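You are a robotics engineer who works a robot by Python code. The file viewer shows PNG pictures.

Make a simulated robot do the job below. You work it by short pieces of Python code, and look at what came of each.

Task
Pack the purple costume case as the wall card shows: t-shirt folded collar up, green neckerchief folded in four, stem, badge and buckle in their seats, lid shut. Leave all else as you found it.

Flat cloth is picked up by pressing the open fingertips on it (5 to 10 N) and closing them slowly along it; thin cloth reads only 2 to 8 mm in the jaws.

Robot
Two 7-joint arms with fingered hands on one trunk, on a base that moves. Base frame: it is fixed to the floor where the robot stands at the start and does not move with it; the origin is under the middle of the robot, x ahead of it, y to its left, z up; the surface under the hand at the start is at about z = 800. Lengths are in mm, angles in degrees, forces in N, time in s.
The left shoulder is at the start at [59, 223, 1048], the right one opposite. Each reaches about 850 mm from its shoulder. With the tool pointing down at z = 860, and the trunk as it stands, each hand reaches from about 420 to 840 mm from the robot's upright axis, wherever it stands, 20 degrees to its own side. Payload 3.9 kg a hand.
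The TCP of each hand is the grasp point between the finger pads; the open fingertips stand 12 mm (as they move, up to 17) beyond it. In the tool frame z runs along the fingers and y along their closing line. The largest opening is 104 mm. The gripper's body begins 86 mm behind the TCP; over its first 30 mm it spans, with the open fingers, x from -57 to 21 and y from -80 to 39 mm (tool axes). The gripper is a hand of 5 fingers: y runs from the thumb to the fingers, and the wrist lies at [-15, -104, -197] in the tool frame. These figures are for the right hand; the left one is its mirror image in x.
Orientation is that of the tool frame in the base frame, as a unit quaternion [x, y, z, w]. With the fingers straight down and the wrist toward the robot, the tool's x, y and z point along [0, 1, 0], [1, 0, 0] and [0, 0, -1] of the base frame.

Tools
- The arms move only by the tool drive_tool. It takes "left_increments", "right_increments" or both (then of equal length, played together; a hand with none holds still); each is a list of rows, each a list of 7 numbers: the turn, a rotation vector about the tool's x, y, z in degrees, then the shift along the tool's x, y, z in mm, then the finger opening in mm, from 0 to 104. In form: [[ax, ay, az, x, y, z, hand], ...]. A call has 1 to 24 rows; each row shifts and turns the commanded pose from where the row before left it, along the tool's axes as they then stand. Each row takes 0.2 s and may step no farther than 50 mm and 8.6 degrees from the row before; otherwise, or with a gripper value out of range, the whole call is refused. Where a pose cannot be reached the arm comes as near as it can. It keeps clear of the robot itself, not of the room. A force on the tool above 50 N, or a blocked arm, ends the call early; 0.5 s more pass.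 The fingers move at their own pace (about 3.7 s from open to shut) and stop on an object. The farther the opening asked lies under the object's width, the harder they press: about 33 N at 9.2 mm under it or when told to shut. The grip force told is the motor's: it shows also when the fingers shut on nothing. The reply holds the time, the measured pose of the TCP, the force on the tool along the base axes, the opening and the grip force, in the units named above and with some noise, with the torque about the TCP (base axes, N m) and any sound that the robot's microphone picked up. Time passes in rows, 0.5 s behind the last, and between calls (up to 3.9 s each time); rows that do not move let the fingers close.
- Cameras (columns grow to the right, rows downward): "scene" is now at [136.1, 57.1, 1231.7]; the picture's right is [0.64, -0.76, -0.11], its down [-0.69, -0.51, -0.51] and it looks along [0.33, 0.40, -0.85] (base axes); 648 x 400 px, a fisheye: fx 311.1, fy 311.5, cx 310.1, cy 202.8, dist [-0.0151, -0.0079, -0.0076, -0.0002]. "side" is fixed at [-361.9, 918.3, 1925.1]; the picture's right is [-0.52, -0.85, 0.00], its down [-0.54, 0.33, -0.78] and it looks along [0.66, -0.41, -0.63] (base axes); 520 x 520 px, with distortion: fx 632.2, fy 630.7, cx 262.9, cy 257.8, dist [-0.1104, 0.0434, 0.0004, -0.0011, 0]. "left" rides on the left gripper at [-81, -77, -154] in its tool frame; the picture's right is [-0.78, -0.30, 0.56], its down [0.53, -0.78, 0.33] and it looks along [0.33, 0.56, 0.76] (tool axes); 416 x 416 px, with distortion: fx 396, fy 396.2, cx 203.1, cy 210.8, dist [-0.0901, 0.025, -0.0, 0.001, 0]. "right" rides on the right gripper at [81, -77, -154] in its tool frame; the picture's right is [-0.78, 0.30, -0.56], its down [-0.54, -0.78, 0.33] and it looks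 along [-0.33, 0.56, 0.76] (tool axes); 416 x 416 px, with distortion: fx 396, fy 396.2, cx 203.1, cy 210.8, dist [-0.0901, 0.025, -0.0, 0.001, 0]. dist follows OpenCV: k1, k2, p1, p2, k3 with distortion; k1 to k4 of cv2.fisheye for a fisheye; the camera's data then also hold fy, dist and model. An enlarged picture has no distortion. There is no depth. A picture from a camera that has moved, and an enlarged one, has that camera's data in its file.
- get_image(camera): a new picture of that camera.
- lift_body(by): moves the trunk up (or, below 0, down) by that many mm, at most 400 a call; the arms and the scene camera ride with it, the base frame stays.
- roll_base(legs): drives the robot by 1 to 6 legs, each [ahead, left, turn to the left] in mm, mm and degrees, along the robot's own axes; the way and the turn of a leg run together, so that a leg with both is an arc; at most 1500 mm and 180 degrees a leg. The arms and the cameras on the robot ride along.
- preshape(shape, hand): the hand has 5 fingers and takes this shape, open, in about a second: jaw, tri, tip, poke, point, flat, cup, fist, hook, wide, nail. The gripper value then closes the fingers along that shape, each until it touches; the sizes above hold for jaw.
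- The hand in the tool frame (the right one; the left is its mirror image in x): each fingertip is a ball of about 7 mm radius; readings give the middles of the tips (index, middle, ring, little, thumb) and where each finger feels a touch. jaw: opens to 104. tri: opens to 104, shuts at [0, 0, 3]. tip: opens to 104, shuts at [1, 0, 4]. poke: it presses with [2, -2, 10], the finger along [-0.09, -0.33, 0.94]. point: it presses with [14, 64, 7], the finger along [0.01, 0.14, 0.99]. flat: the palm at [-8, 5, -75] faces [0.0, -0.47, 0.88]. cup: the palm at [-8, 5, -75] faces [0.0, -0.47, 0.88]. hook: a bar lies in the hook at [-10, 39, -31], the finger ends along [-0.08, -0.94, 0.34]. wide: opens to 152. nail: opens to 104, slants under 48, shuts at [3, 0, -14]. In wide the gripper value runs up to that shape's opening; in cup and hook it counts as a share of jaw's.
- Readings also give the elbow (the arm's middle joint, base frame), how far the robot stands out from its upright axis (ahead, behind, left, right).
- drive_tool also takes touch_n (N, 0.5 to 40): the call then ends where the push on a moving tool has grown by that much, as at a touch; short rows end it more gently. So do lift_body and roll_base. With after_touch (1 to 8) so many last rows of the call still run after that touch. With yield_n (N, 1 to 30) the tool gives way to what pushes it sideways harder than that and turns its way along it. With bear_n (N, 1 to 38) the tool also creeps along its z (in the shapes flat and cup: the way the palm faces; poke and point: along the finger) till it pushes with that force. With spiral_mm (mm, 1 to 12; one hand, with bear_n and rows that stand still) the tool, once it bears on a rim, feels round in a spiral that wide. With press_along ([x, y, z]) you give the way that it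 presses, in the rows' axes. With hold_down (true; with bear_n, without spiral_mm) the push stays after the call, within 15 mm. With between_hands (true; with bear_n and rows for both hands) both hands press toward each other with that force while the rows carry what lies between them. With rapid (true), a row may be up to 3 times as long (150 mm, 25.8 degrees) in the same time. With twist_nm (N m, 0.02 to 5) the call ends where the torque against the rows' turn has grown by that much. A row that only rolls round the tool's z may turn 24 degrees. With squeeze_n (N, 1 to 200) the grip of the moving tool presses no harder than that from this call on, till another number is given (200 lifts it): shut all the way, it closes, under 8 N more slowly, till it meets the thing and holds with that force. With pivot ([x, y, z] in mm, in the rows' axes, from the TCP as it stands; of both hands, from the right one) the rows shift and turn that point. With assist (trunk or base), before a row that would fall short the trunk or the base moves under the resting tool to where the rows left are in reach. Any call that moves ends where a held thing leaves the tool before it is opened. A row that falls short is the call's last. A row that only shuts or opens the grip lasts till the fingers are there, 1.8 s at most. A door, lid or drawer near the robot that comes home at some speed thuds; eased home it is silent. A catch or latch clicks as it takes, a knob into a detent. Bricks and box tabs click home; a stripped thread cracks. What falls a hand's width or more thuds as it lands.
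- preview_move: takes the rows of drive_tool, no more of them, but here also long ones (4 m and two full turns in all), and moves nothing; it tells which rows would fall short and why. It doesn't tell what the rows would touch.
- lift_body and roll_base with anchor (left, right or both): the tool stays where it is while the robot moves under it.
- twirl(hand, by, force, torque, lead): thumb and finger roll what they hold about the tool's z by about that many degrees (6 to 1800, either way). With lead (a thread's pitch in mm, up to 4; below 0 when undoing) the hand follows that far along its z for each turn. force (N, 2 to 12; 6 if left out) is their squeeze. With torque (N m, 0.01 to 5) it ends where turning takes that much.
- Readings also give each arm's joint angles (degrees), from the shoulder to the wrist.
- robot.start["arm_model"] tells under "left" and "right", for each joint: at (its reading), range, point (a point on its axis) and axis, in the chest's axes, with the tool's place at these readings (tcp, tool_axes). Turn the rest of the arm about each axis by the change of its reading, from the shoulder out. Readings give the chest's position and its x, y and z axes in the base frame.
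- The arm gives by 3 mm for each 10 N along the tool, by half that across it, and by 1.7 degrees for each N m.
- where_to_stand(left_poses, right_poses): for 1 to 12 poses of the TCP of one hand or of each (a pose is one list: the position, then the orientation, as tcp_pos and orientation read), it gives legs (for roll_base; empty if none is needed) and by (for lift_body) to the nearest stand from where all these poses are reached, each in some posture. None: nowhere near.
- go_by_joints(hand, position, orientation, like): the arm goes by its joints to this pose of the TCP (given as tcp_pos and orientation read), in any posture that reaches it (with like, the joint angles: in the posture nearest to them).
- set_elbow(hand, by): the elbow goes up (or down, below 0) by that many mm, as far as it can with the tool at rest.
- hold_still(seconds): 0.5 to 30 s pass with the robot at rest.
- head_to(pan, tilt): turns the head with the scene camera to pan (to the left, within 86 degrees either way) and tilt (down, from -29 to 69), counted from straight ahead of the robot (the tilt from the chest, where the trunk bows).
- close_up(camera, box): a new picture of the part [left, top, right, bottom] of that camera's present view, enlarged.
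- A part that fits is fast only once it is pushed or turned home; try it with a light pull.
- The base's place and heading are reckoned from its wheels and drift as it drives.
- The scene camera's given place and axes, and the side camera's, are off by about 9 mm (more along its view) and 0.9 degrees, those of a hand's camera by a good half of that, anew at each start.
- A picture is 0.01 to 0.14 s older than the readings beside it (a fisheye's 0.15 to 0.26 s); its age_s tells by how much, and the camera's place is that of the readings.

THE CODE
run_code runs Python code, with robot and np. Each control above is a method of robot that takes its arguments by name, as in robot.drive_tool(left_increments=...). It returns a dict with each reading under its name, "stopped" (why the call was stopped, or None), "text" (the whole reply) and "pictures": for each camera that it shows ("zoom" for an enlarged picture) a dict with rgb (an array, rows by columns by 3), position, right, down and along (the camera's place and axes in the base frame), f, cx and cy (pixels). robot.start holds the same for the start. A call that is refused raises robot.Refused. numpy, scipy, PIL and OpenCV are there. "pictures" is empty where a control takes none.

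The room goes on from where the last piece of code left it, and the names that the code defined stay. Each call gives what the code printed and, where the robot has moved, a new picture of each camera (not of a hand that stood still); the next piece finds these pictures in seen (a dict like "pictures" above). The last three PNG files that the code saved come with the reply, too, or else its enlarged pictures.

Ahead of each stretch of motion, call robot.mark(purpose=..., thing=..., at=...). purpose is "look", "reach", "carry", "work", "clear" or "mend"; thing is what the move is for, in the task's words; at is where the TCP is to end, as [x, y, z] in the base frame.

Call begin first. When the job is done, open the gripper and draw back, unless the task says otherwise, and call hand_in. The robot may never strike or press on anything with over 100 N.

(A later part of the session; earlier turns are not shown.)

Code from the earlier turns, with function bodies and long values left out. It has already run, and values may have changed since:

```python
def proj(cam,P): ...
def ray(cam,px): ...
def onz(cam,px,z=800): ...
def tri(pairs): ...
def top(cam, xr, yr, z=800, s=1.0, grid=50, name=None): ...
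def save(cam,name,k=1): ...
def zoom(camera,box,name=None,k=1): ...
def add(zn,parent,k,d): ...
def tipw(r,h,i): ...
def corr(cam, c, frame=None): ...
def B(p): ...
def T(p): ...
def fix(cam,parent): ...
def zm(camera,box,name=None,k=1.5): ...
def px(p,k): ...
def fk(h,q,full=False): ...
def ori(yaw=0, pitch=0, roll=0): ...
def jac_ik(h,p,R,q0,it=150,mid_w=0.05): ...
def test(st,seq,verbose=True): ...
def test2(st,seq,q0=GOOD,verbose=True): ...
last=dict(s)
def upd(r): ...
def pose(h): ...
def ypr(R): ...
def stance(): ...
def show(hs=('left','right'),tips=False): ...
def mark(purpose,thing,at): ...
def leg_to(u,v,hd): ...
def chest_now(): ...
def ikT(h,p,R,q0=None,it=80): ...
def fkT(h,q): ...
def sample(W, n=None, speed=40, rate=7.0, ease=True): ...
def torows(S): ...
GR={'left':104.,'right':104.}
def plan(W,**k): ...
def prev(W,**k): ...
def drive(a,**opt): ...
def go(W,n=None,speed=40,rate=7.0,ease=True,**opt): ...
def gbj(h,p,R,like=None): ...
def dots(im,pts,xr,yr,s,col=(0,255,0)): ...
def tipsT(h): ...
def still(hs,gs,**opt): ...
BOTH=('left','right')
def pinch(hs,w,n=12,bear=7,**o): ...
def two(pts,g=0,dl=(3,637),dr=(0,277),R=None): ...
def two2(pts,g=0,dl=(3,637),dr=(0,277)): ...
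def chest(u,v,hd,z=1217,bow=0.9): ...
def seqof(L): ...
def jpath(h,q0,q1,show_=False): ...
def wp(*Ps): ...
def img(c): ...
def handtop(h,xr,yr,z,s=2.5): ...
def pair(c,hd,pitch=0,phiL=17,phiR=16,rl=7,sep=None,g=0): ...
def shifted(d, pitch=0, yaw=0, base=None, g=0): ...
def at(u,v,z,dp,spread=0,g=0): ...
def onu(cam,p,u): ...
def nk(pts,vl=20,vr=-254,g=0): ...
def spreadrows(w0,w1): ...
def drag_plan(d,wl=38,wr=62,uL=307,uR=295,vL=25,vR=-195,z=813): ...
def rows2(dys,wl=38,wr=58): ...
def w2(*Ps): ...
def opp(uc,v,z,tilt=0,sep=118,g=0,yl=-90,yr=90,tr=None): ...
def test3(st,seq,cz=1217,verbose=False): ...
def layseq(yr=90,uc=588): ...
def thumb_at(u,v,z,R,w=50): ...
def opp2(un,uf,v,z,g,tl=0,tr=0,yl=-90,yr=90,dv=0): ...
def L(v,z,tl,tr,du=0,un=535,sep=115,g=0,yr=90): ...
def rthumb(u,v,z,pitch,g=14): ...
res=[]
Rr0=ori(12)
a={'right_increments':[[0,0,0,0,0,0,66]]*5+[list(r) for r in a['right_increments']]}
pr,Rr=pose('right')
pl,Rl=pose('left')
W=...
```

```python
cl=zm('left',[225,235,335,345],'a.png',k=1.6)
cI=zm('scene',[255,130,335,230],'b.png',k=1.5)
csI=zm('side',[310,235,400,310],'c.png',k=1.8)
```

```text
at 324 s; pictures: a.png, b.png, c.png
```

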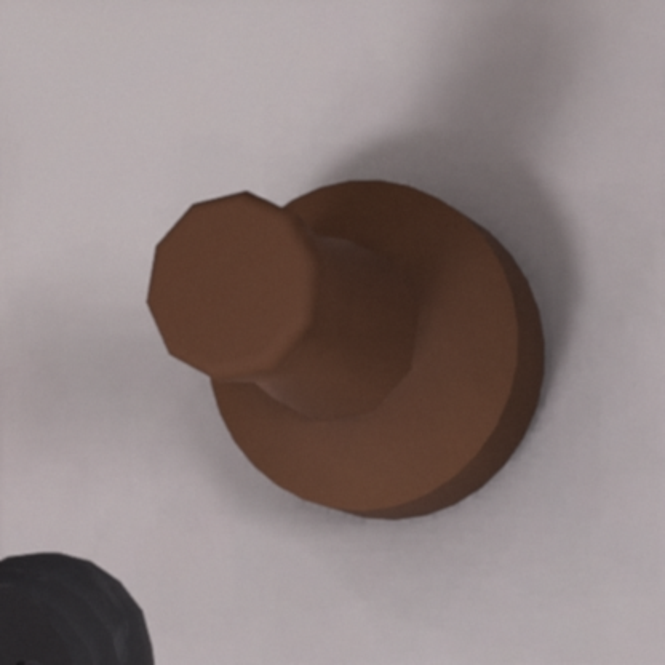

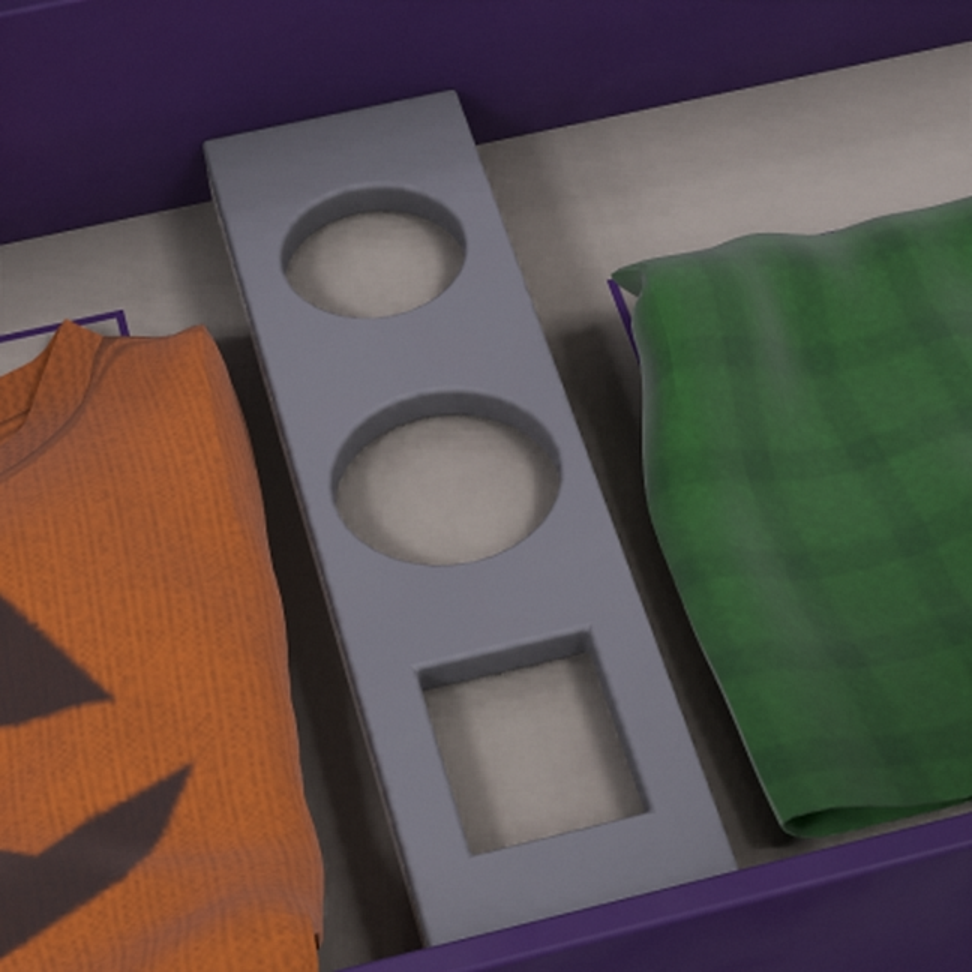

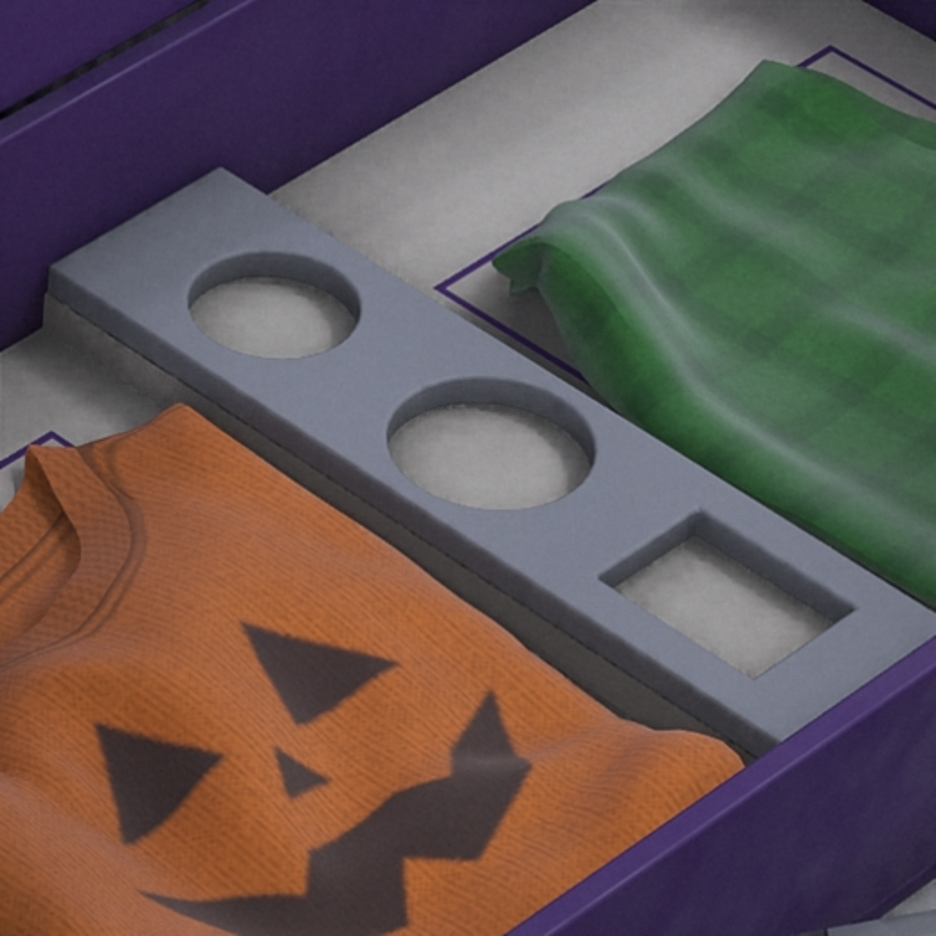

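```python
pairs=[('bkFL',(416,668),(598,578)),('bkFR',(592,628),(701,510)),('bkNR',(651,812),(859,608)),('bkNL',(470,856),(754,679)),('bkFRfloor',(586,652),(698,533)),('insFL',(204,144),(50,269)),('insFR',(455,90),(221,167)),('stemseat',(374,251),(274,305)),('badgeseat',(447,477),(491,443)),('outline',(610,281),(436,289)),('neckcorner',(612,275),(492,262))]
S={}
for n,a,b in pairs:
    S[n],e=tri([(cI,px(a,1.5)),(csI,px(b,1.8))]); print(n,S[n],e)
def circ(cam,pts,k,z):
    P=np.array([onz(cam,px(p,k),z)[:2] for p in pts]); A=np.c_[2*P,np.ones(len(P))]; s=np.linalg.lstsq(A,(P**2).sum(1),rcond=None)[0]
    return np.round(s[:2],1), round(2*np.sqrt(s[2]+s[0]**2+s[1]**2),1)
print('stem seat',circ(cI,[(281,262),(380,184),(467,245),(370,319),(305,208),(440,292)],1.5,832))
print('badge seat',circ(cI,[(331,490),(455,390),(563,470),(445,567),(365,417),(530,535)],1.5,832))
print('stem top',circ(cl,[(246,191),(195,204),(156,245),(147,301),(169,354),(268,371),(316,300)],1.6,852))
print('stem base bottom',circ(cl,[(543,355),(525,435),(470,492),(400,518),(535,305)],1.6,801))
print('stem base top',circ(cl,[(518,335),(495,425),(440,487),(360,512),(270,478),(215,385),(365,180),(450,207)],1.6,813))
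```

```text
bkFL [558.3 -78.8 826.3] [0.8, 0.8]
bkFR [ 558.9 -120.2  825.1] [0.7, 0.7]
bkNR [ 505.8 -119.1  826.4] [0.1, 0.1]
bkNL [506.2 -78.6 826.1] [0.1, 0.1]
bkFRfloor [ 557.2 -118.   819.4] [0.5, 0.5]
insFL [740.9 -64.5 827.2] [1.3, 1.3]
insFR [ 741.4 -132.   827.3] [1.4, 1.4]
stemseat [690.  -98.5 826.8] [1.1, 1.1]
badgeseat [612.4 -98.9 826.1] [0.6, 0.6]
outline [ 682.6 -157.7  805.5] [1.3, 1.3]
neckcorner [ 661.  -153.1  830. ] [1.1, 1.1]
stem seat (array([686.8, -98. ]), np.float64(47.1))
badge seat (array([608.3, -98.2]), np.float64(55.0))
stem top (array([659.4, 323.8]), np.float64(22.8))
stem base bottom (array([660. , 324.1]), np.float64(43.0))
stem base top (array([659.5, 323.6]), np.float64(43.4))
at 324 s; pictures: none, as the robot has not moved
```

```python
Rs=ori(0,8)
mark('reach','stem',[659,321.3,840])
W={'left':[(np.array([654,321,885.]),Rs,48),(np.array([659,321.3,840.]),Rs,46)]}
print(prev(W)['text'][:50])
go(W,speed=28)
show(['left'],True)
still(['left'],[0,0],squeeze_n=10)
show(['left'],True); print(last.get('left_touch'))
cl=zm('left',[130,170,310,350],'a.png',k=1.4)
```

```text
5 rows: every row is in reach
left fingertips at the last pose, as now bent (base frame): [[627.0, 433.0, 839.0], [624.0, 449.0, 839.0], [620.0, 466.0, 843.0], [619.0, 480.0, 855.0], [563.0, 428.0, 831.0]]
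every row is in reach
left fingertips at the last 
t 326.7 stopped: None stance [ 45.2   0.1 -15.2]
  left [660.  323.5 839.2] ypr [-0.2  7.8 -0. ] w 46.0 gf 0.0 F [-0.  -0.6 -0.1] q [  79.   76. -102.   96.   39.  -36.   67.] elb [ 296.  487. 1147.]
    [[-5.5, 29.3, 4.3], [11.6, 29.0, 4.0], [28.5, 31.6, -0.2], [42.9, 32.6, -11.9], [-0.5, -31.0, 3.3]]
t 328.9 stopped: None stance [ 45.2   0.1 -15.2]
  left [660.3 323.  839. ] ypr [-0.2  7.8 -0. ] w 0.0 gf 3.6 F [-0.2 -0.6 -0.1] q [  79.   76. -102.   96.   39.  -36.   67.] elb [ 297.  487. 1146.]
    [[-6.1, 2.3, 5.1], [10.8, 2.4, 3.4], [27.4, 4.4, 0.2], [42.2, 4.8, -12.0], [0.3, -6.2, 3.1]]
None
at 329 s; pictures: scene, left, side, a.png
```

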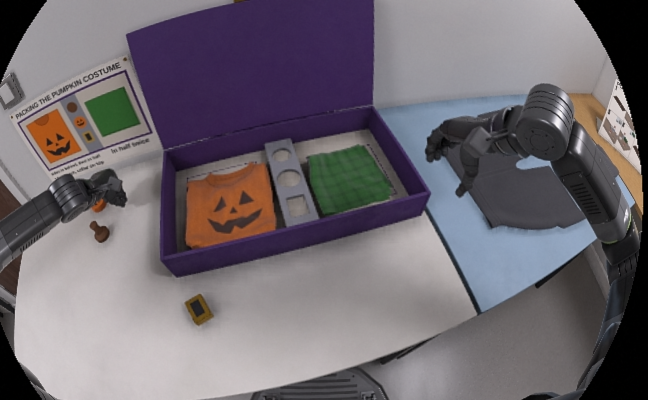

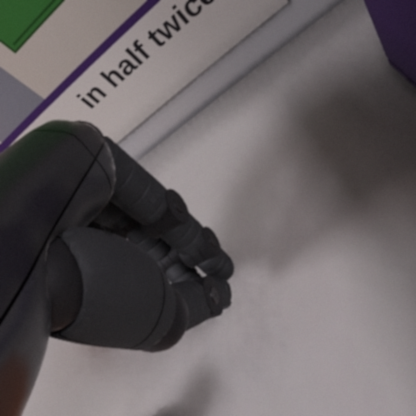

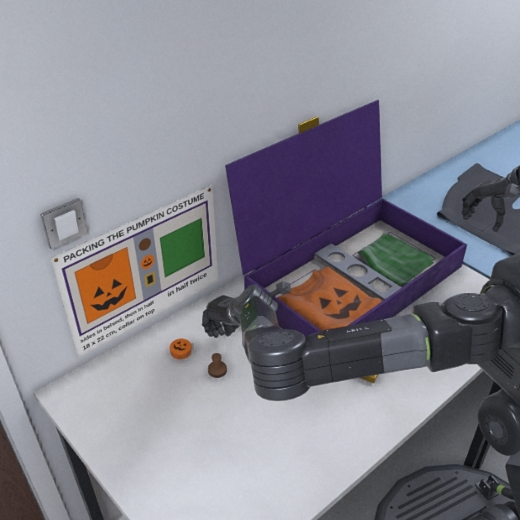

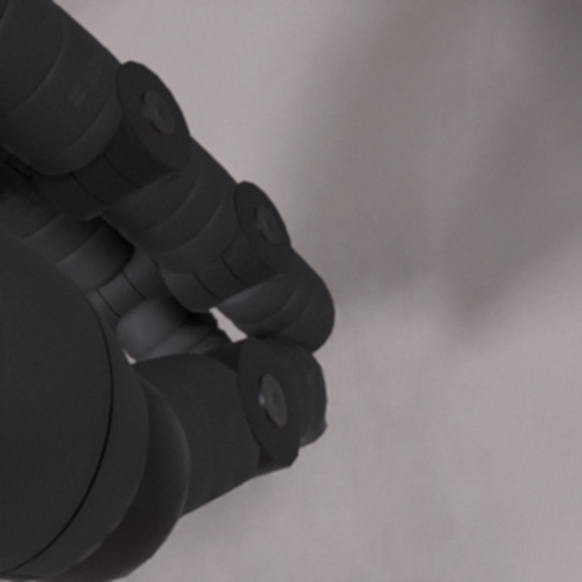

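```python
cs1=zm('side',[160,300,260,390],'a.png',k=1.4)
c1=zm('scene',[70,185,140,255],'b.png',k=1.2)
print(last['text'][:900])
```

```text
time_s: 328.9
left_tcp_pos: [594.2, 432.8, 839.0]
left_orientation: [0.643, 0.763, 0.052, 0.044]
left_contact_force: [-0.1, -0.6, -0.1]
left_mean force: [-0.11, -0.61, -0.14]
left_ft_torque: [0.08, -0.03, 0.04]
left_grip_width: 0.0
left_gripper_force: 3.6
left_shape: jaw
left_fingertips: [[-6.1, 2.3, 5.1], [10.8, 2.4, 3.4], [27.4, 4.4, 0.2], [42.2, 4.8, -12.0], [0.3, -6.2, 3.1]]
left_joint angles: [79.2, 75.8, -101.8, 95.8, 38.8, -36.2, 66.6]
left_elbow: [208.0, 531.0, 1146.0]
right_tcp_pos: [459.8, -252.9, 988.2]
right_orientation: [0.611, 0.792, -0.003, -0.001]
right_contact_force: [-0.6, 0.0, 0.5]
right_mean force: [-0.43, -0.11, 0.44]
right_ft_torque: [-0.01, -0.06, 0.0]
right_grip_width: 66.1
right_gripper_force: 0.1
right_shape: jaw
right_fingertips: [[6.0, 40.8, 4.3], [-10.9, 41.3, 3.7], [-28.2, 41.0, 1.0], [-42.9, 43.7, -12.9], [0.4, -42.1, 3.2]]
right_joint angles: [54.5, 58.8,
at 329 s; pictures: a.png, b.png
```

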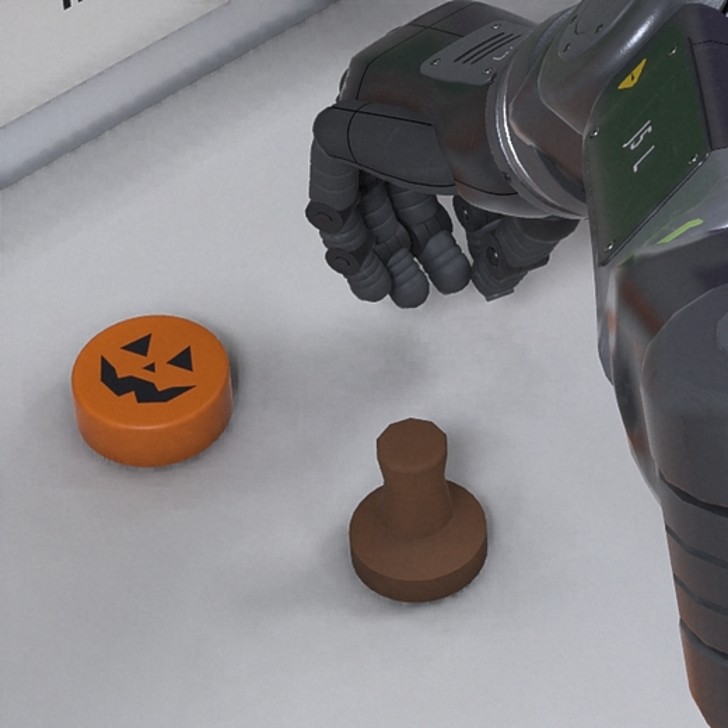

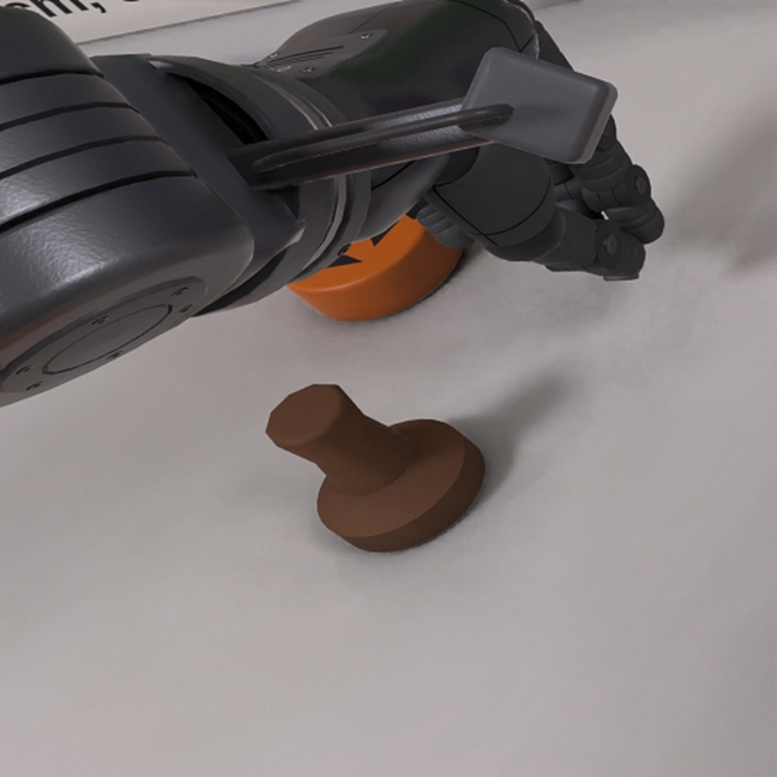

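```python
st_top,e=tri([(c1,px((305,415),1.2)),(cs1,px((412,446),1.4))]); print('stem top',st_top,e)
print(onz(c1,px((391,478),1.2),813), onz(cs1,px((418,530),1.4),813))
u0,v0=st_top[0],st_top[1]+2
mark('mend','stem',[u0,v0,890])
W={'left':[(np.array([652,326,880.]),Rs,20),(np.array([u0+5,v0-3,893.]),Rs,45)]}
go(W,speed=28)
upd(robot.preshape(shape='tri',hand='left')); GR['left']=last['left_grip_width']
show(['left'],True)
cl=zm('left',[170,220,340,390],'a.png',k=1.6)
```

```text
stem top [600.5 394.3 852.2] [0.0, 0.0]
[600.8 394.4 813. ] [600.4 394.3 813. ]
t 331.7 stopped: None stance [ 45.2   0.1 -15.2]
  left [604.7 393.2 892.9] ypr [ 0.2  8.3 -0.3] w 97.2 gf 0.1 F [-0.1 -0.7 -0.2] q [ 82.  93. -98. 106.  50. -36.  51.] elb [ 210.  525. 1169.]
    [[-8.2, 57.5, 2.6], [8.8, 58.2, 4.4], [24.9, -7.3, -50.9], [36.7, -9.5, -57.2], [-0.2, -59.1, 2.4]]
at 332 s; pictures: scene, left, side, a.png
```

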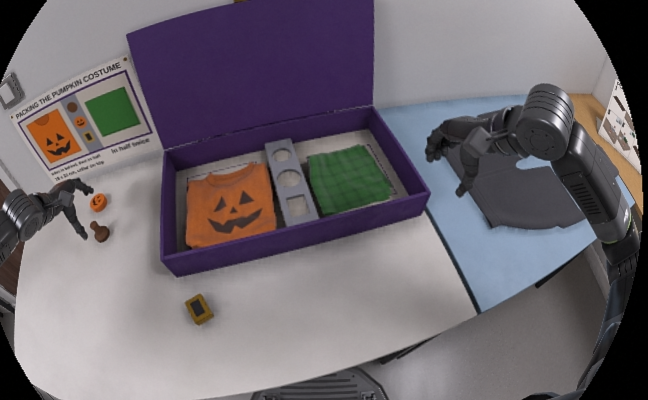

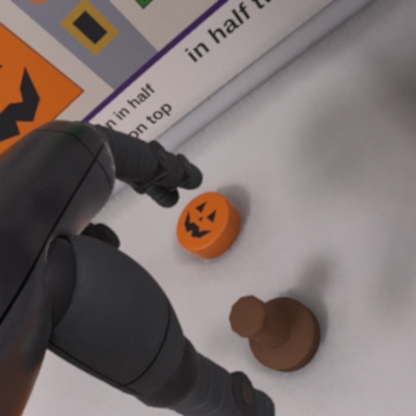

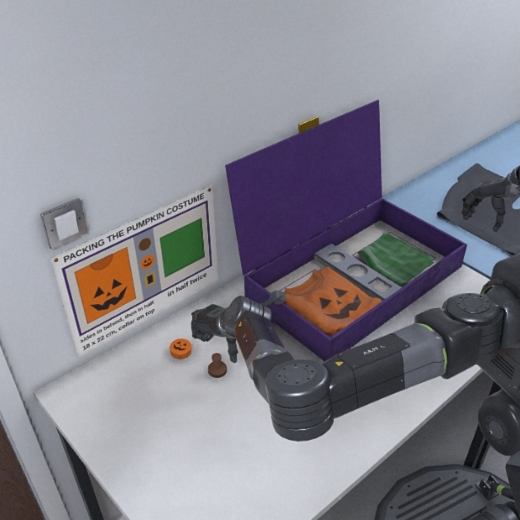

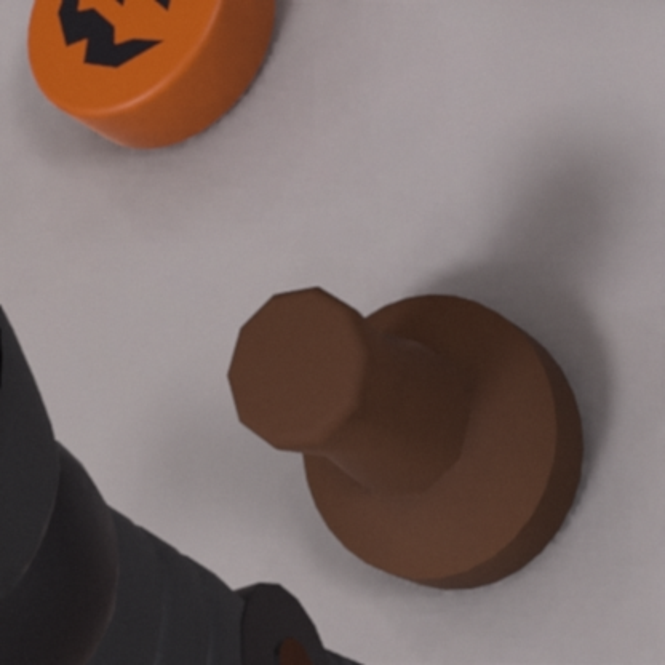

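```python
print('top',circ(cl,[(317,287),(272,295),(240,329),(228,375),(240,422),(276,449),(366,370)],1.6,852))
cb,db=circ(cl,[(582,445),(565,515),(520,568),(460,588),(572,395)],1.6,801); print('base bottom',cb,db)
ct,dt=circ(cl,[(556,420),(540,495),(490,560),(430,583),(345,548),(305,465),(440,294),(515,324)],1.6,813); print('base top',ct,dt)
Rs=ori(0,4)
tgt=np.array([ct[0],ct[1],838.])
mark('mend','stem',tgt)
go({'left':[(tgt+[0,0,25],Rs,60),(tgt,Rs,40)]},speed=12)
show(['left'],True)
cl=zm('left',[130,170,330,370],'a.png',k=1.4)
cs1=zm('side',[160,300,260,390],'b.png',k=1.4)
```

```text
top (array([600.8, 397.7]), np.float64(22.7))
base bottom [601.6 398.2] 43.2
base top [601.  397.6] 43.8
t 334.2 stopped: None stance [ 45.2   0.1 -15.2]
  left [601.2 397.8 838.6] ypr [0.2 3.8 0.2] w 42.6 gf 0.0 F [-0.2 -0.5 -0.1] q [  77.   89. -101.  100.   50.  -32.   52.] elb [ 233.  518. 1162.]
    [[-8.9, 27.9, 3.8], [8.8, 28.6, 3.8], [24.1, -6.7, -55.2], [36.4, -8.3, -63.0], [0.6, -30.3, 3.5]]
at 334 s; pictures: scene, left, side, a.png, b.png
```

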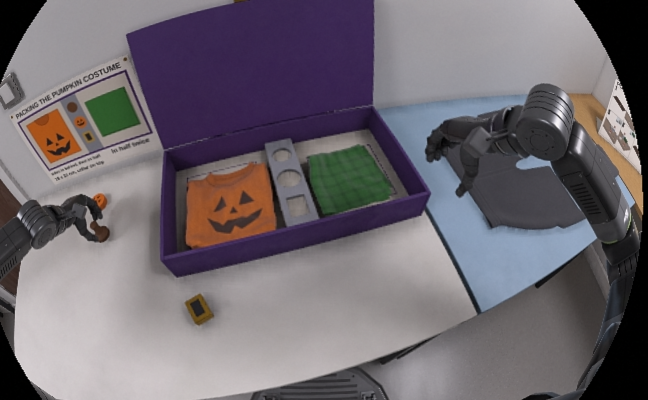

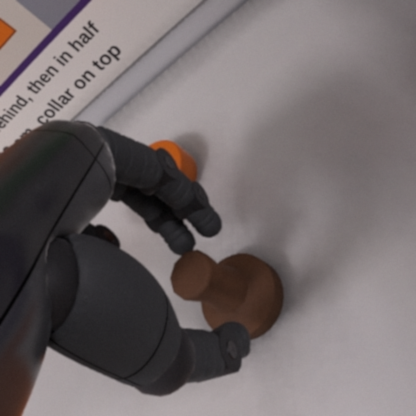

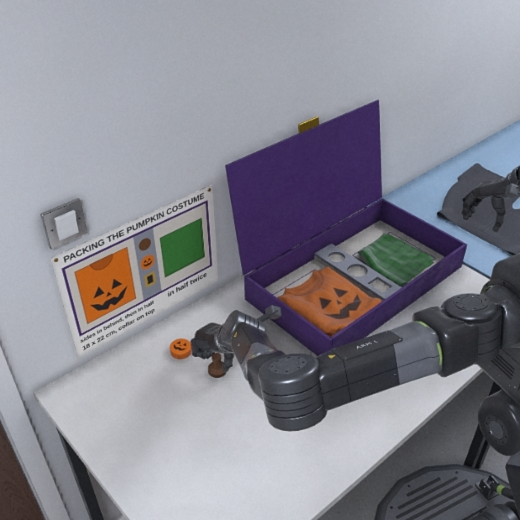

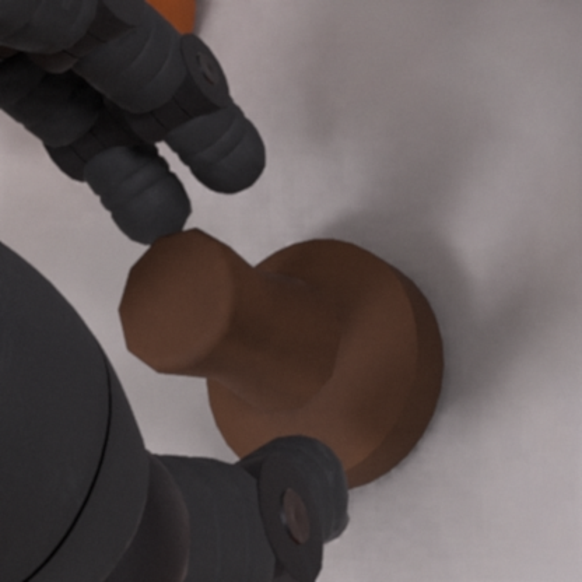

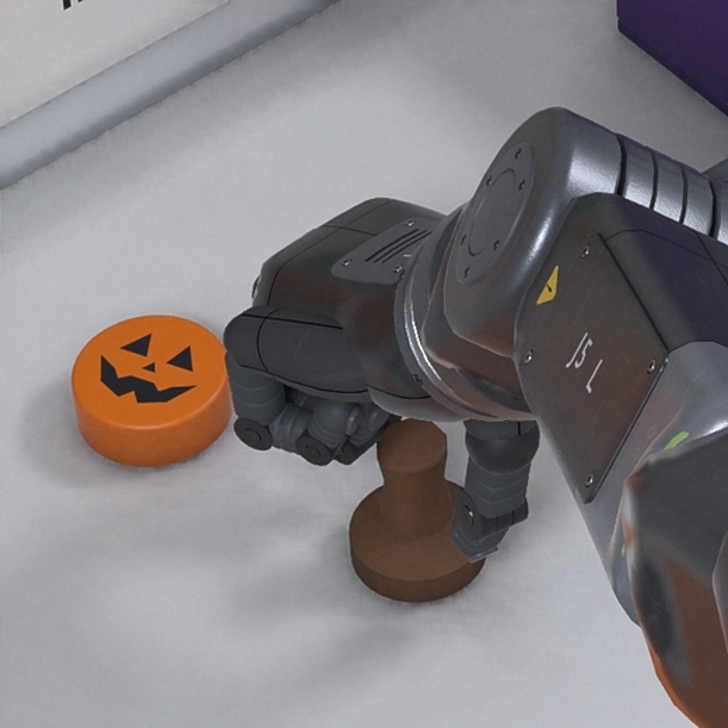

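```python
tp=tipsT('left')
for i in (0,1,4): print(i,np.round(tp[i],1),np.round(np.array(proj(cl,tp[i]))*1.4))
print('top',circ(cl,[(196,229),(160,238),(131,270),(119,310),(128,349),(158,372),(236,290)],1.4,852))
print('base bottom',circ(cl,[(442,365),(430,420),(395,468),(355,487),(430,310)],1.4,801))
print('base top',circ(cl,[(417,340),(402,410),(360,460),(215,420),(208,380),(325,239),(385,262)],1.4,813))
```

```text
0 [629.3 389.1 836.6] [227. 159.]
1 [630.  406.8 836.8] [149. 206.]
4 [571.2 398.3 833.1] [291. 502.]
top (array([600.4, 397.5]), np.float64(22.5))
base bottom (array([601.1, 398.2]), np.float64(42.8))
base top (array([601. , 397.4]), np.float64(43.3))
at 334 s; pictures: none, as the robot has not moved
```

```python
mark('work','stem',tgt)
still(['left'],[0,0],squeeze_n=4)
show(['left'],True); print([l for l in last['text'].split('\n') if 'touch' in l])
cl=zm('left',[130,170,330,370],'a.png',k=1.4)
```

```text
t 336.2 stopped: None stance [ 45.2   0.1 -15.2]
  left [601.1 397.9 838.9] ypr [0.2 3.8 0.3] w 12.2 gf 2.9 F [ 0.  -0.5  0.3] q [  77.   89. -101.  100.   50.  -32.   52.] elb [ 233.  518. 1162.]
    [[-9.0, 11.1, 4.0], [7.8, 12.4, 3.5], [25.2, -7.4, -60.5], [36.3, -7.8, -65.4], [0.3, -17.9, 3.0]]
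['left_touch: [[-5.3, 7.0, 3.9], [6.6, 7.3, 4.3], -, -, [1.6, -11.6, 3.4]]']
at 336 s; pictures: scene, left, side, a.png
```

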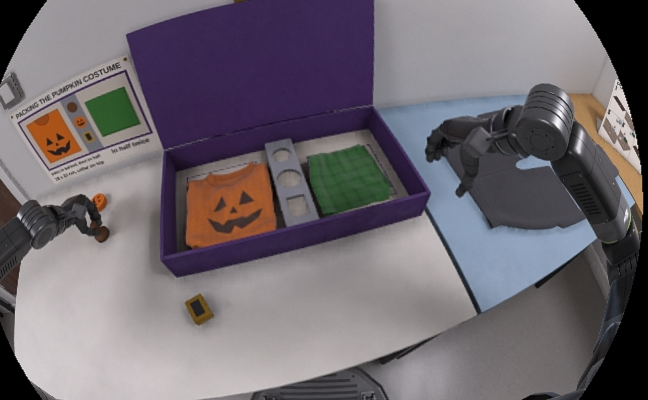

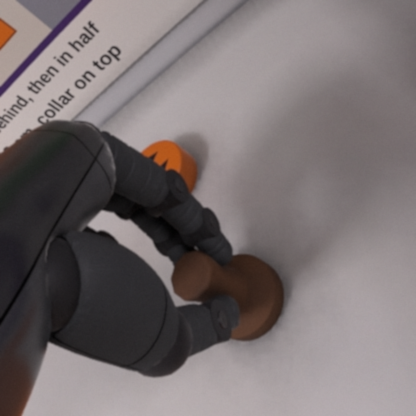

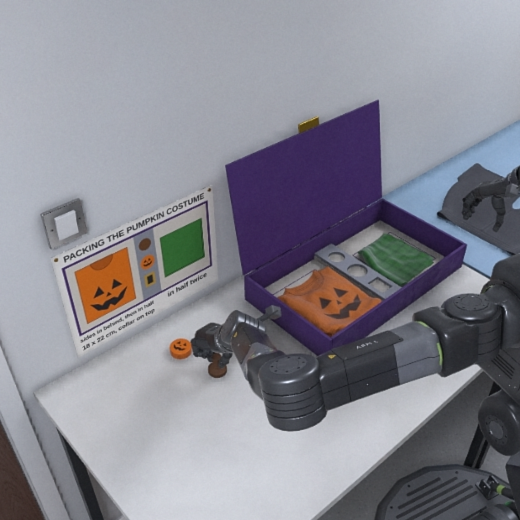

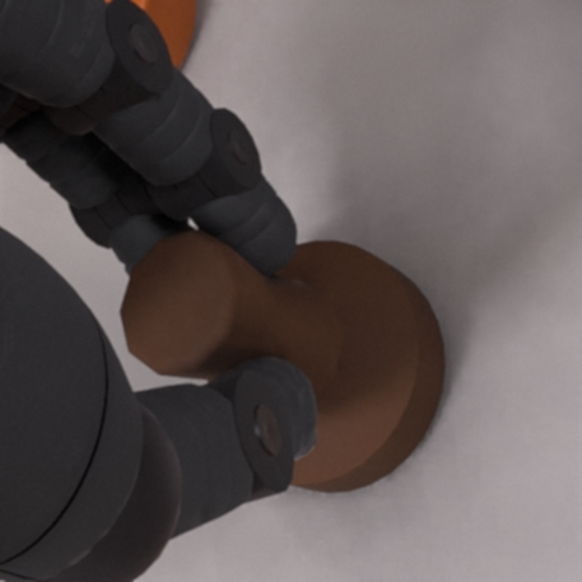

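```python
mark('carry','stem',[687,-98,860])
W={'left':[(np.array([601,397,875.]),Rs,0),(np.array([606,320,955.]),Rs,0),(np.array([640,40,955.]),Rs,0),(np.array([668,-72,905.]),Rs,0)]}
print(prev(W)['text'][:50])
go(W,speed=32)
show(['left'],True); print([l for l in last['text'].split('\n') if 'touch' in l])
cl=zm('left',[160,190,380,410],'a.png',k=1.6)
```

```text
17 rows: every row is in reach
left fingertips at the last pose, as now bent (base frame): [[682.0, 38.0, 901.0], [680.0, 55.0, 901.0], [654.0, 68.0, 964.0], [650.0, 78.0, 970.0], [653.0, 42.0, 900.0]]
every row is in reach
left fingertips at the last 
t 341.3 stopped: None stance [ 45.2   0.1 -15.2]
  left [666.5 -72.7 904.8] ypr [0.1 4.2 0.2] w 12.4 gf 4.2 F [-0.2 -0.5 -0.5] q [ 86.  22. -95.  81.  44. -74.  84.] elb [ 449.  226. 1140.]
    [[-9.0, 11.1, 4.0], [9.5, 12.1, 4.2], [25.0, -6.2, -63.1], [35.4, -7.1, -67.8], [0.3, -17.9, 3.0]]
['left_touch: [[-5.3, 7.3, 4.4], [7.4, 6.6, 4.2], -, -, [1.0, -10.9, 4.5]]']
at 341 s; pictures: scene, left, side, a.png
```

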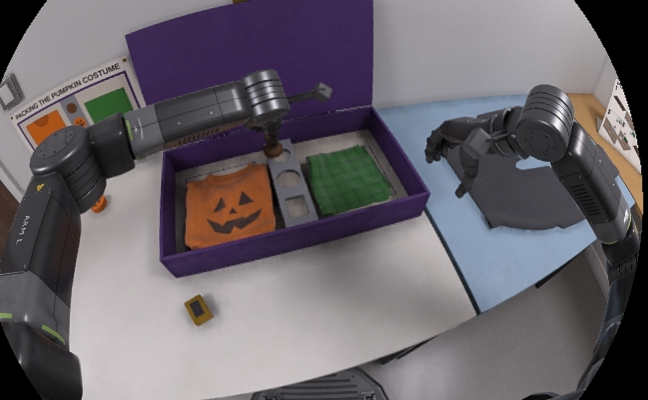

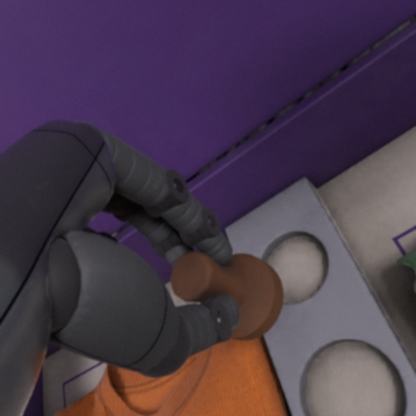

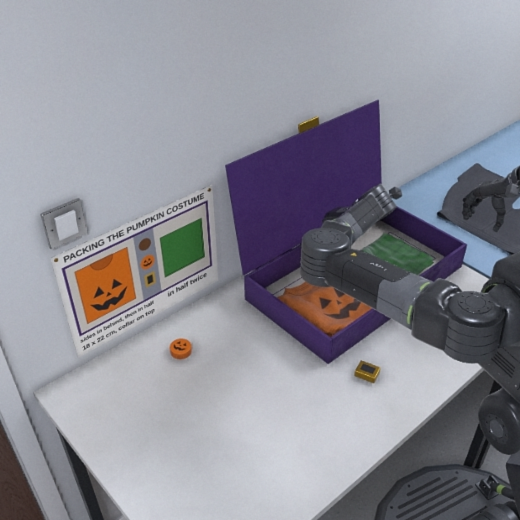

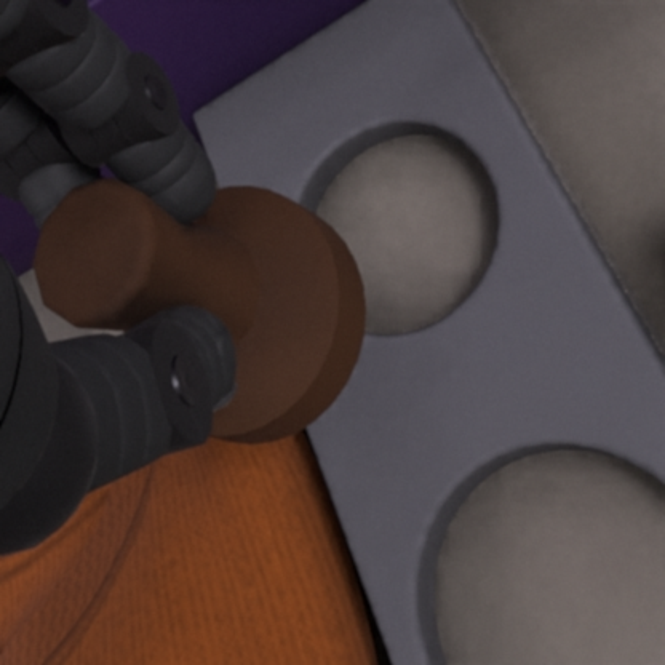

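```python
seatpts=[(302,200),(335,153),(400,122),(460,139),(498,205),(480,280),(430,325),(385,336)]
bpts=[(417,590),(440,510),(490,462),(555,443),(620,457),(660,482),(424,650)]
sc_pts=[(281,262),(380,184),(467,245),(370,319),(305,208),(440,292)]
sb_pts=[(331,490),(455,390),(563,470),(445,567),(365,417),(530,535)]
for z in (824,827,830,833):
    print(z,'hand',circ(cl,seatpts,1.6,z),circ(cl,bpts,1.6,z),'scene',circ(cI,sc_pts,1.5,z),circ(cI,sb_pts,1.5,z))
print('ins FL',tri([(cl,px((192,113),1.6)),(cI,px((204,144),1.5))]))
pl,Rl=pose('left'); zb=pl[2]-37.9
print('stem bottom',circ(cl,[(365,310),(350,375),(305,427),(255,442),(350,252)],1.6,zb),'base top',circ(cl,[(339,290),(322,365),(275,417),(230,436),(250,186),(305,210)],1.6,zb+12),pl)
```

```text
824 hand (array([691.1, -91.4]), np.float64(47.0)) (array([611.3, -91.2]), np.float64(55.5)) scene (array([695. , -99.1]), np.float64(47.8)) (array([615.3, -99.2]), np.float64(55.8))
827 hand (array([689.6, -92.2]), np.float64(46.4)) (array([610.9, -92. ]), np.float64(54.8)) scene (array([691.9, -98.7]), np.float64(47.5)) (array([612.7, -98.8]), np.float64(55.5))
830 hand (array([688.2, -93. ]), np.float64(45.8)) (array([610.5, -92.8]), np.float64(54.0)) scene (array([688.8, -98.3]), np.float64(47.3)) (array([610.1, -98.4]), np.float64(55.2))
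833 hand (array([686.7, -93.8]), np.float64(45.1)) (array([610. , -93.6]), np.float64(53.3)) scene (array([685.8, -97.9]), np.float64(47.0)) (array([607.5, -98. ]), np.float64(54.9))
ins FL (array([733.4, -63.4, 837.7]), [1.8, 1.8])
stem bottom (array([666.9, -72.3]), np.float64(43.1)) base top (array([666.4, -72.6]), np.float64(43.8)) [666.5 -72.7 904.8]
at 341 s; pictures: none, as the robot has not moved
```

```python
mark('carry','stem',[689.3,-92.5,857])
go({'left':[(np.array([686,-90,885.]),Rs,0),(np.array([689.3,-92.5,872.]),Rs,0)]},speed=14)
show(['left'])
cl=zm('left',[180,225,320,365],'a.png',k=1.6)
c=zm('scene',[255,125,315,185],'b.png',k=1.2)
```

```text
t 342.8 stopped: None stance [ 45.2   0.1 -15.2]
  left [690.3 -92.7 871.6] ypr [ 0.1  3.9 -0.2] w 11.4 gf 4.3 F [-0.1 -0.7 -0.1] q [ 84.  16. -96.  69.  44. -68.  82.] elb [ 447.  194. 1123.]
at 343 s; pictures: scene, left, side, a.png, b.png
```

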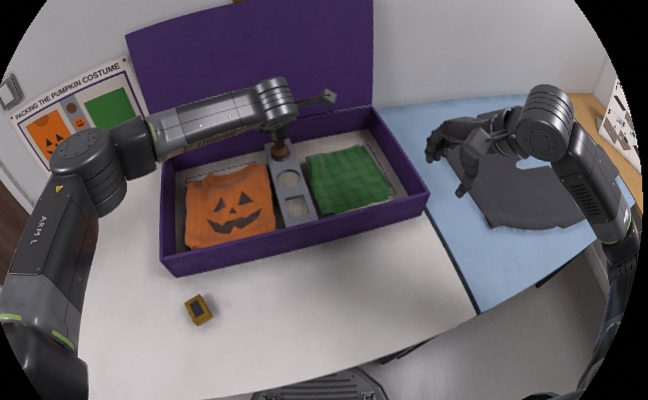

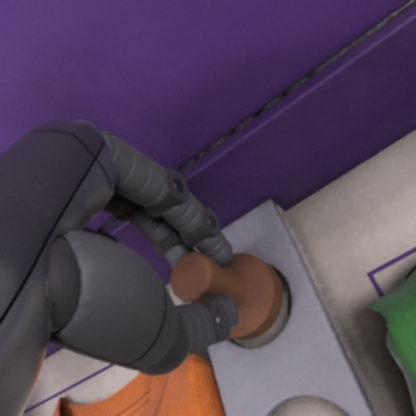

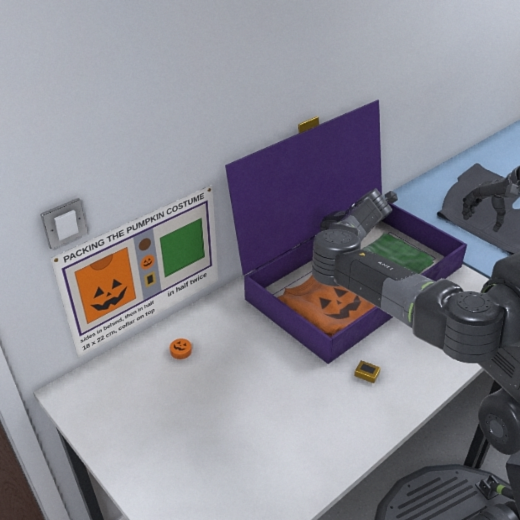

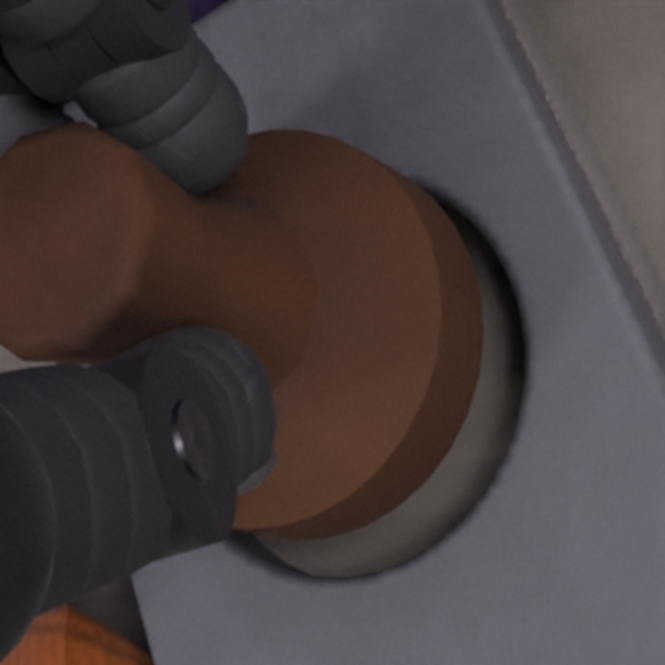

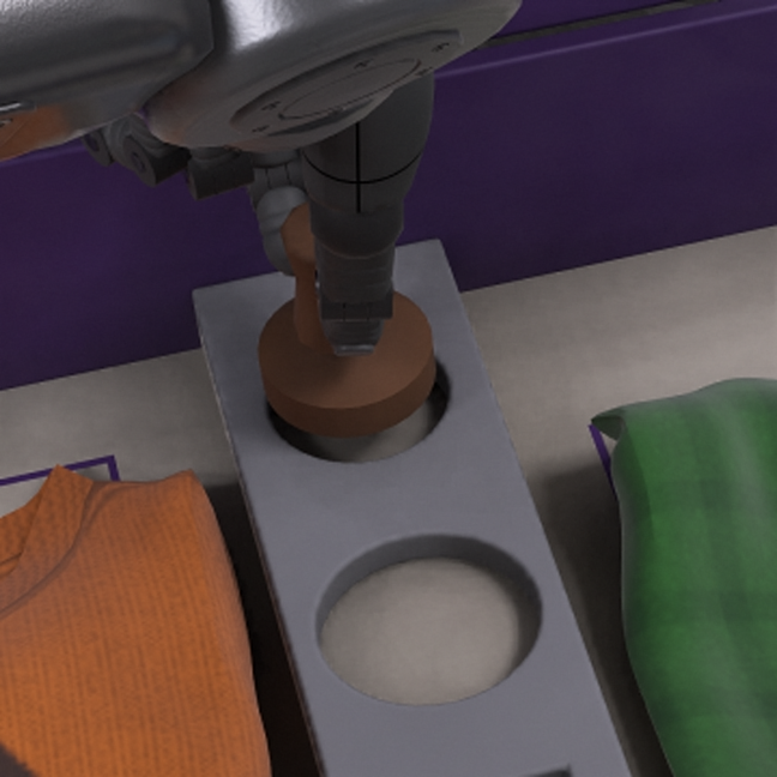

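```python
pl,Rl=pose('left'); zb=pl[2]-37.9
hb=circ(cl,[(483,330),(462,425),(400,503),(310,539),(455,228)],1.6,zb)
sb=circ(c,[(436,378),(410,418),(348,436),(290,424),(267,397)],1.2,zb)
print('foot hand',hb,'scene',sb)
for z in (824,826,828,830):
    print(z,'hand',circ(cl,[(450,195),(505,265),(529,370),(505,465),(440,545),(340,580),(255,556)],1.6,z),'scene',circ(c,[(266,405),(290,443),(355,463),(420,441),(451,393),(440,358)],1.2,z))
```

```text
foot hand (array([691.2, -92. ]), np.float64(43.6)) scene (array([694.1, -93.8]), np.float64(44.3))
824 hand (array([690.9, -90.7]), np.float64(48.0)) scene (array([696.4, -95.5]), np.float64(48.1))
826 hand (array([690. , -91.5]), np.float64(47.5)) scene (array([694.4, -95.3]), np.float64(47.9))
828 hand (array([689.1, -92.3]), np.float64(47.0)) scene (array([692.4, -95. ]), np.float64(47.7))
830 hand (array([688.2, -93.2]), np.float64(46.5)) scene (array([690.3, -94.8]), np.float64(47.5))
at 343 s; pictures: none, as the robot has not moved
```

```python
mark('carry','stem',[688,-93.6,858])
Rl_=Rs.as_matrix()
def rows_base(h,ds,g):
    R=pose(h)[1].as_matrix()
    return {h+'_increments':[[0,0,0,*map(float,R.T@np.array(d,float)),g] for d in ds]}
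drive(rows_base('left',[(-2.3,-0.9,-2),(0,0,-3),(0,0,-3),(0,0,-3),(0,0,-2),(0,0,-2),(0,0,-1.5)],0),touch_n=2.5)
show(['left'],True)
cl=zm('left',[180,225,320,365],'a.png',k=1.6)
c=zm('scene',[255,125,315,185],'b.png',k=1.2)
```

```text
STOPPED stopped in row 7 (left hand): the force on the tool changed by as much as was asked; the commanded pose now lies on the row's line, as far along as the tool got
t 344.9 stopped: stopped in row 7 (left hand): the force on the tool changed by as much as was asked; the commanded pose now lies on the row's line, as far along as the tool got stance [ 45.2   0.1 -15.2]
  left [687.4 -93.5 858.8] ypr [ 0.1  3.9 -0.2] w 11.5 gf 3.8 F [-0.1 -0.4  1.3] q [ 82.  15. -97.  68.  43. -67.  82.] elb [ 445.  193. 1115.]
    [[-9.0, 11.1, 4.0], [9.5, 12.1, 4.2], [25.0, -6.2, -63.1], [35.4, -7.1, -67.8], [1.0, -16.1, 2.7]]
at 345 s; pictures: scene, left, side, a.png, b.png
```

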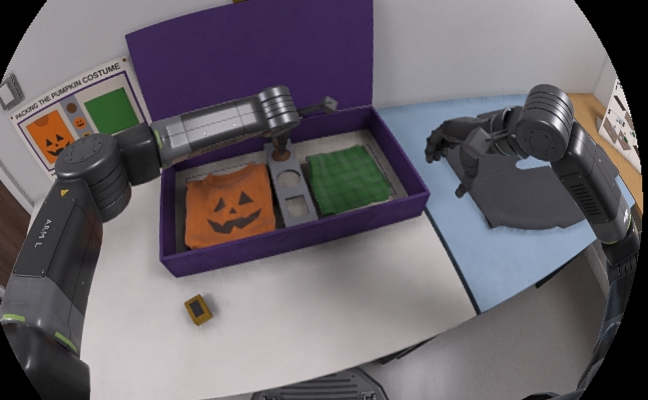

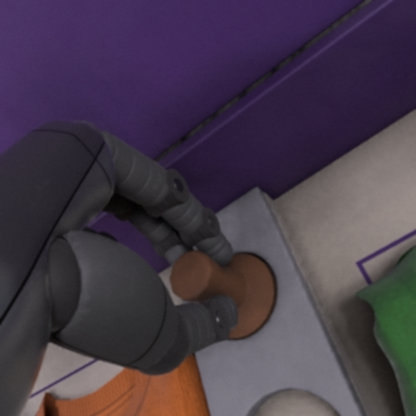

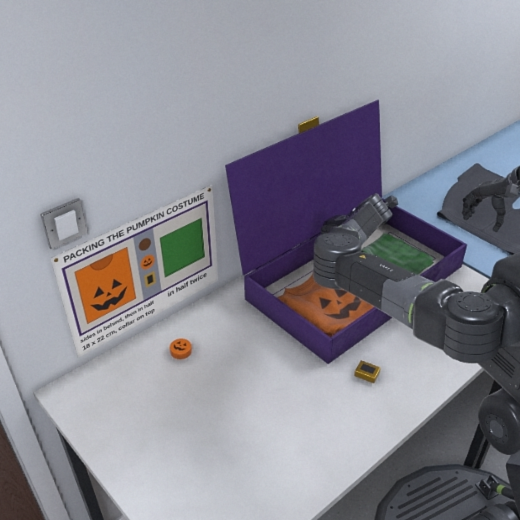

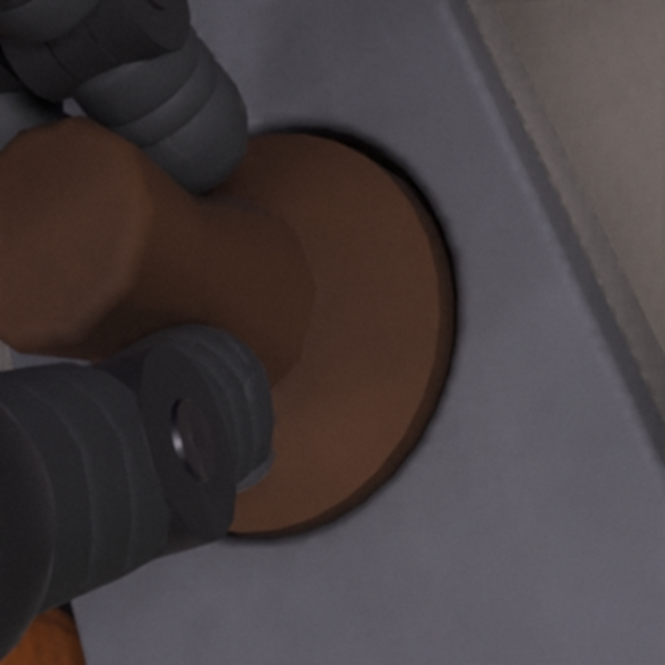

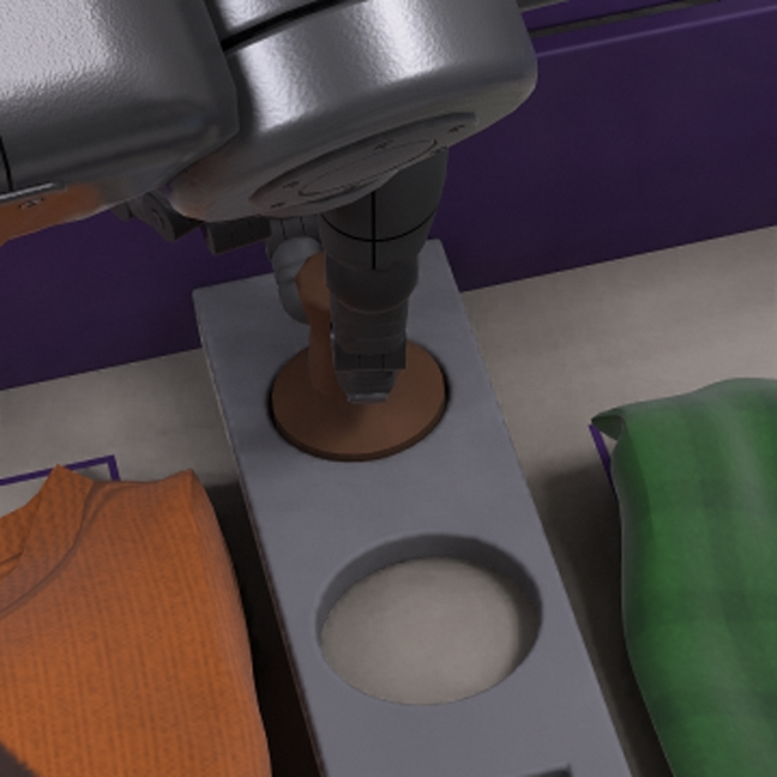

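```python
mark('clear','stem',[686,-93,900])
still(['left'],[30])
pl,Rl=pose('left')
Rb=ori(-35)
W={'left':[(pl+[-1,0,38],Rs,32),(np.array([655,-20,950.]),ori(-8,2),45),(np.array([670,320,935.]),ori(-30),72),(np.array([698,421,880.]),Rb,72)]}
print(prev(W)['text'][:50])
mark('reach','badge',[707,424,820])
go(W,speed=36)
show(['left'],True)
cl=zm('left',[160,200,360,400],'a.png',k=1.6)
c=zm('scene',[255,125,315,185],'b.png',k=1.2)
```

```text
18 rows: every row is in reach
left fingertips at the last pose, as now bent (base frame): [[633.0, 518.0, 875.0], [641.0, 535.0, 875.0], [622.0, 561.0, 935.0], [624.0, 573.0, 941.0], [596.0, 546.0, 876.0]]
every row is in reach
left fingertips at the last 
t 351.6 stopped: None stance [ 45.2   0.1 -15.2]
  left [700.4 420.3 879.4] ypr [-35.    0.1  -0.1] w 72.1 gf 0.0 F [-0.2 -0.6  0. ] q [ 78.  69. -88.  53. 120. -50. -49.] elb [ 327.  464. 1139.]
    [[-8.7, 42.6, 4.6], [8.6, 43.1, 4.2], [24.9, -6.5, -55.2], [36.3, -8.1, -61.7], [-0.1, -42.6, 3.0]]
at 352 s; pictures: scene, left, side, a.png, b.png
```

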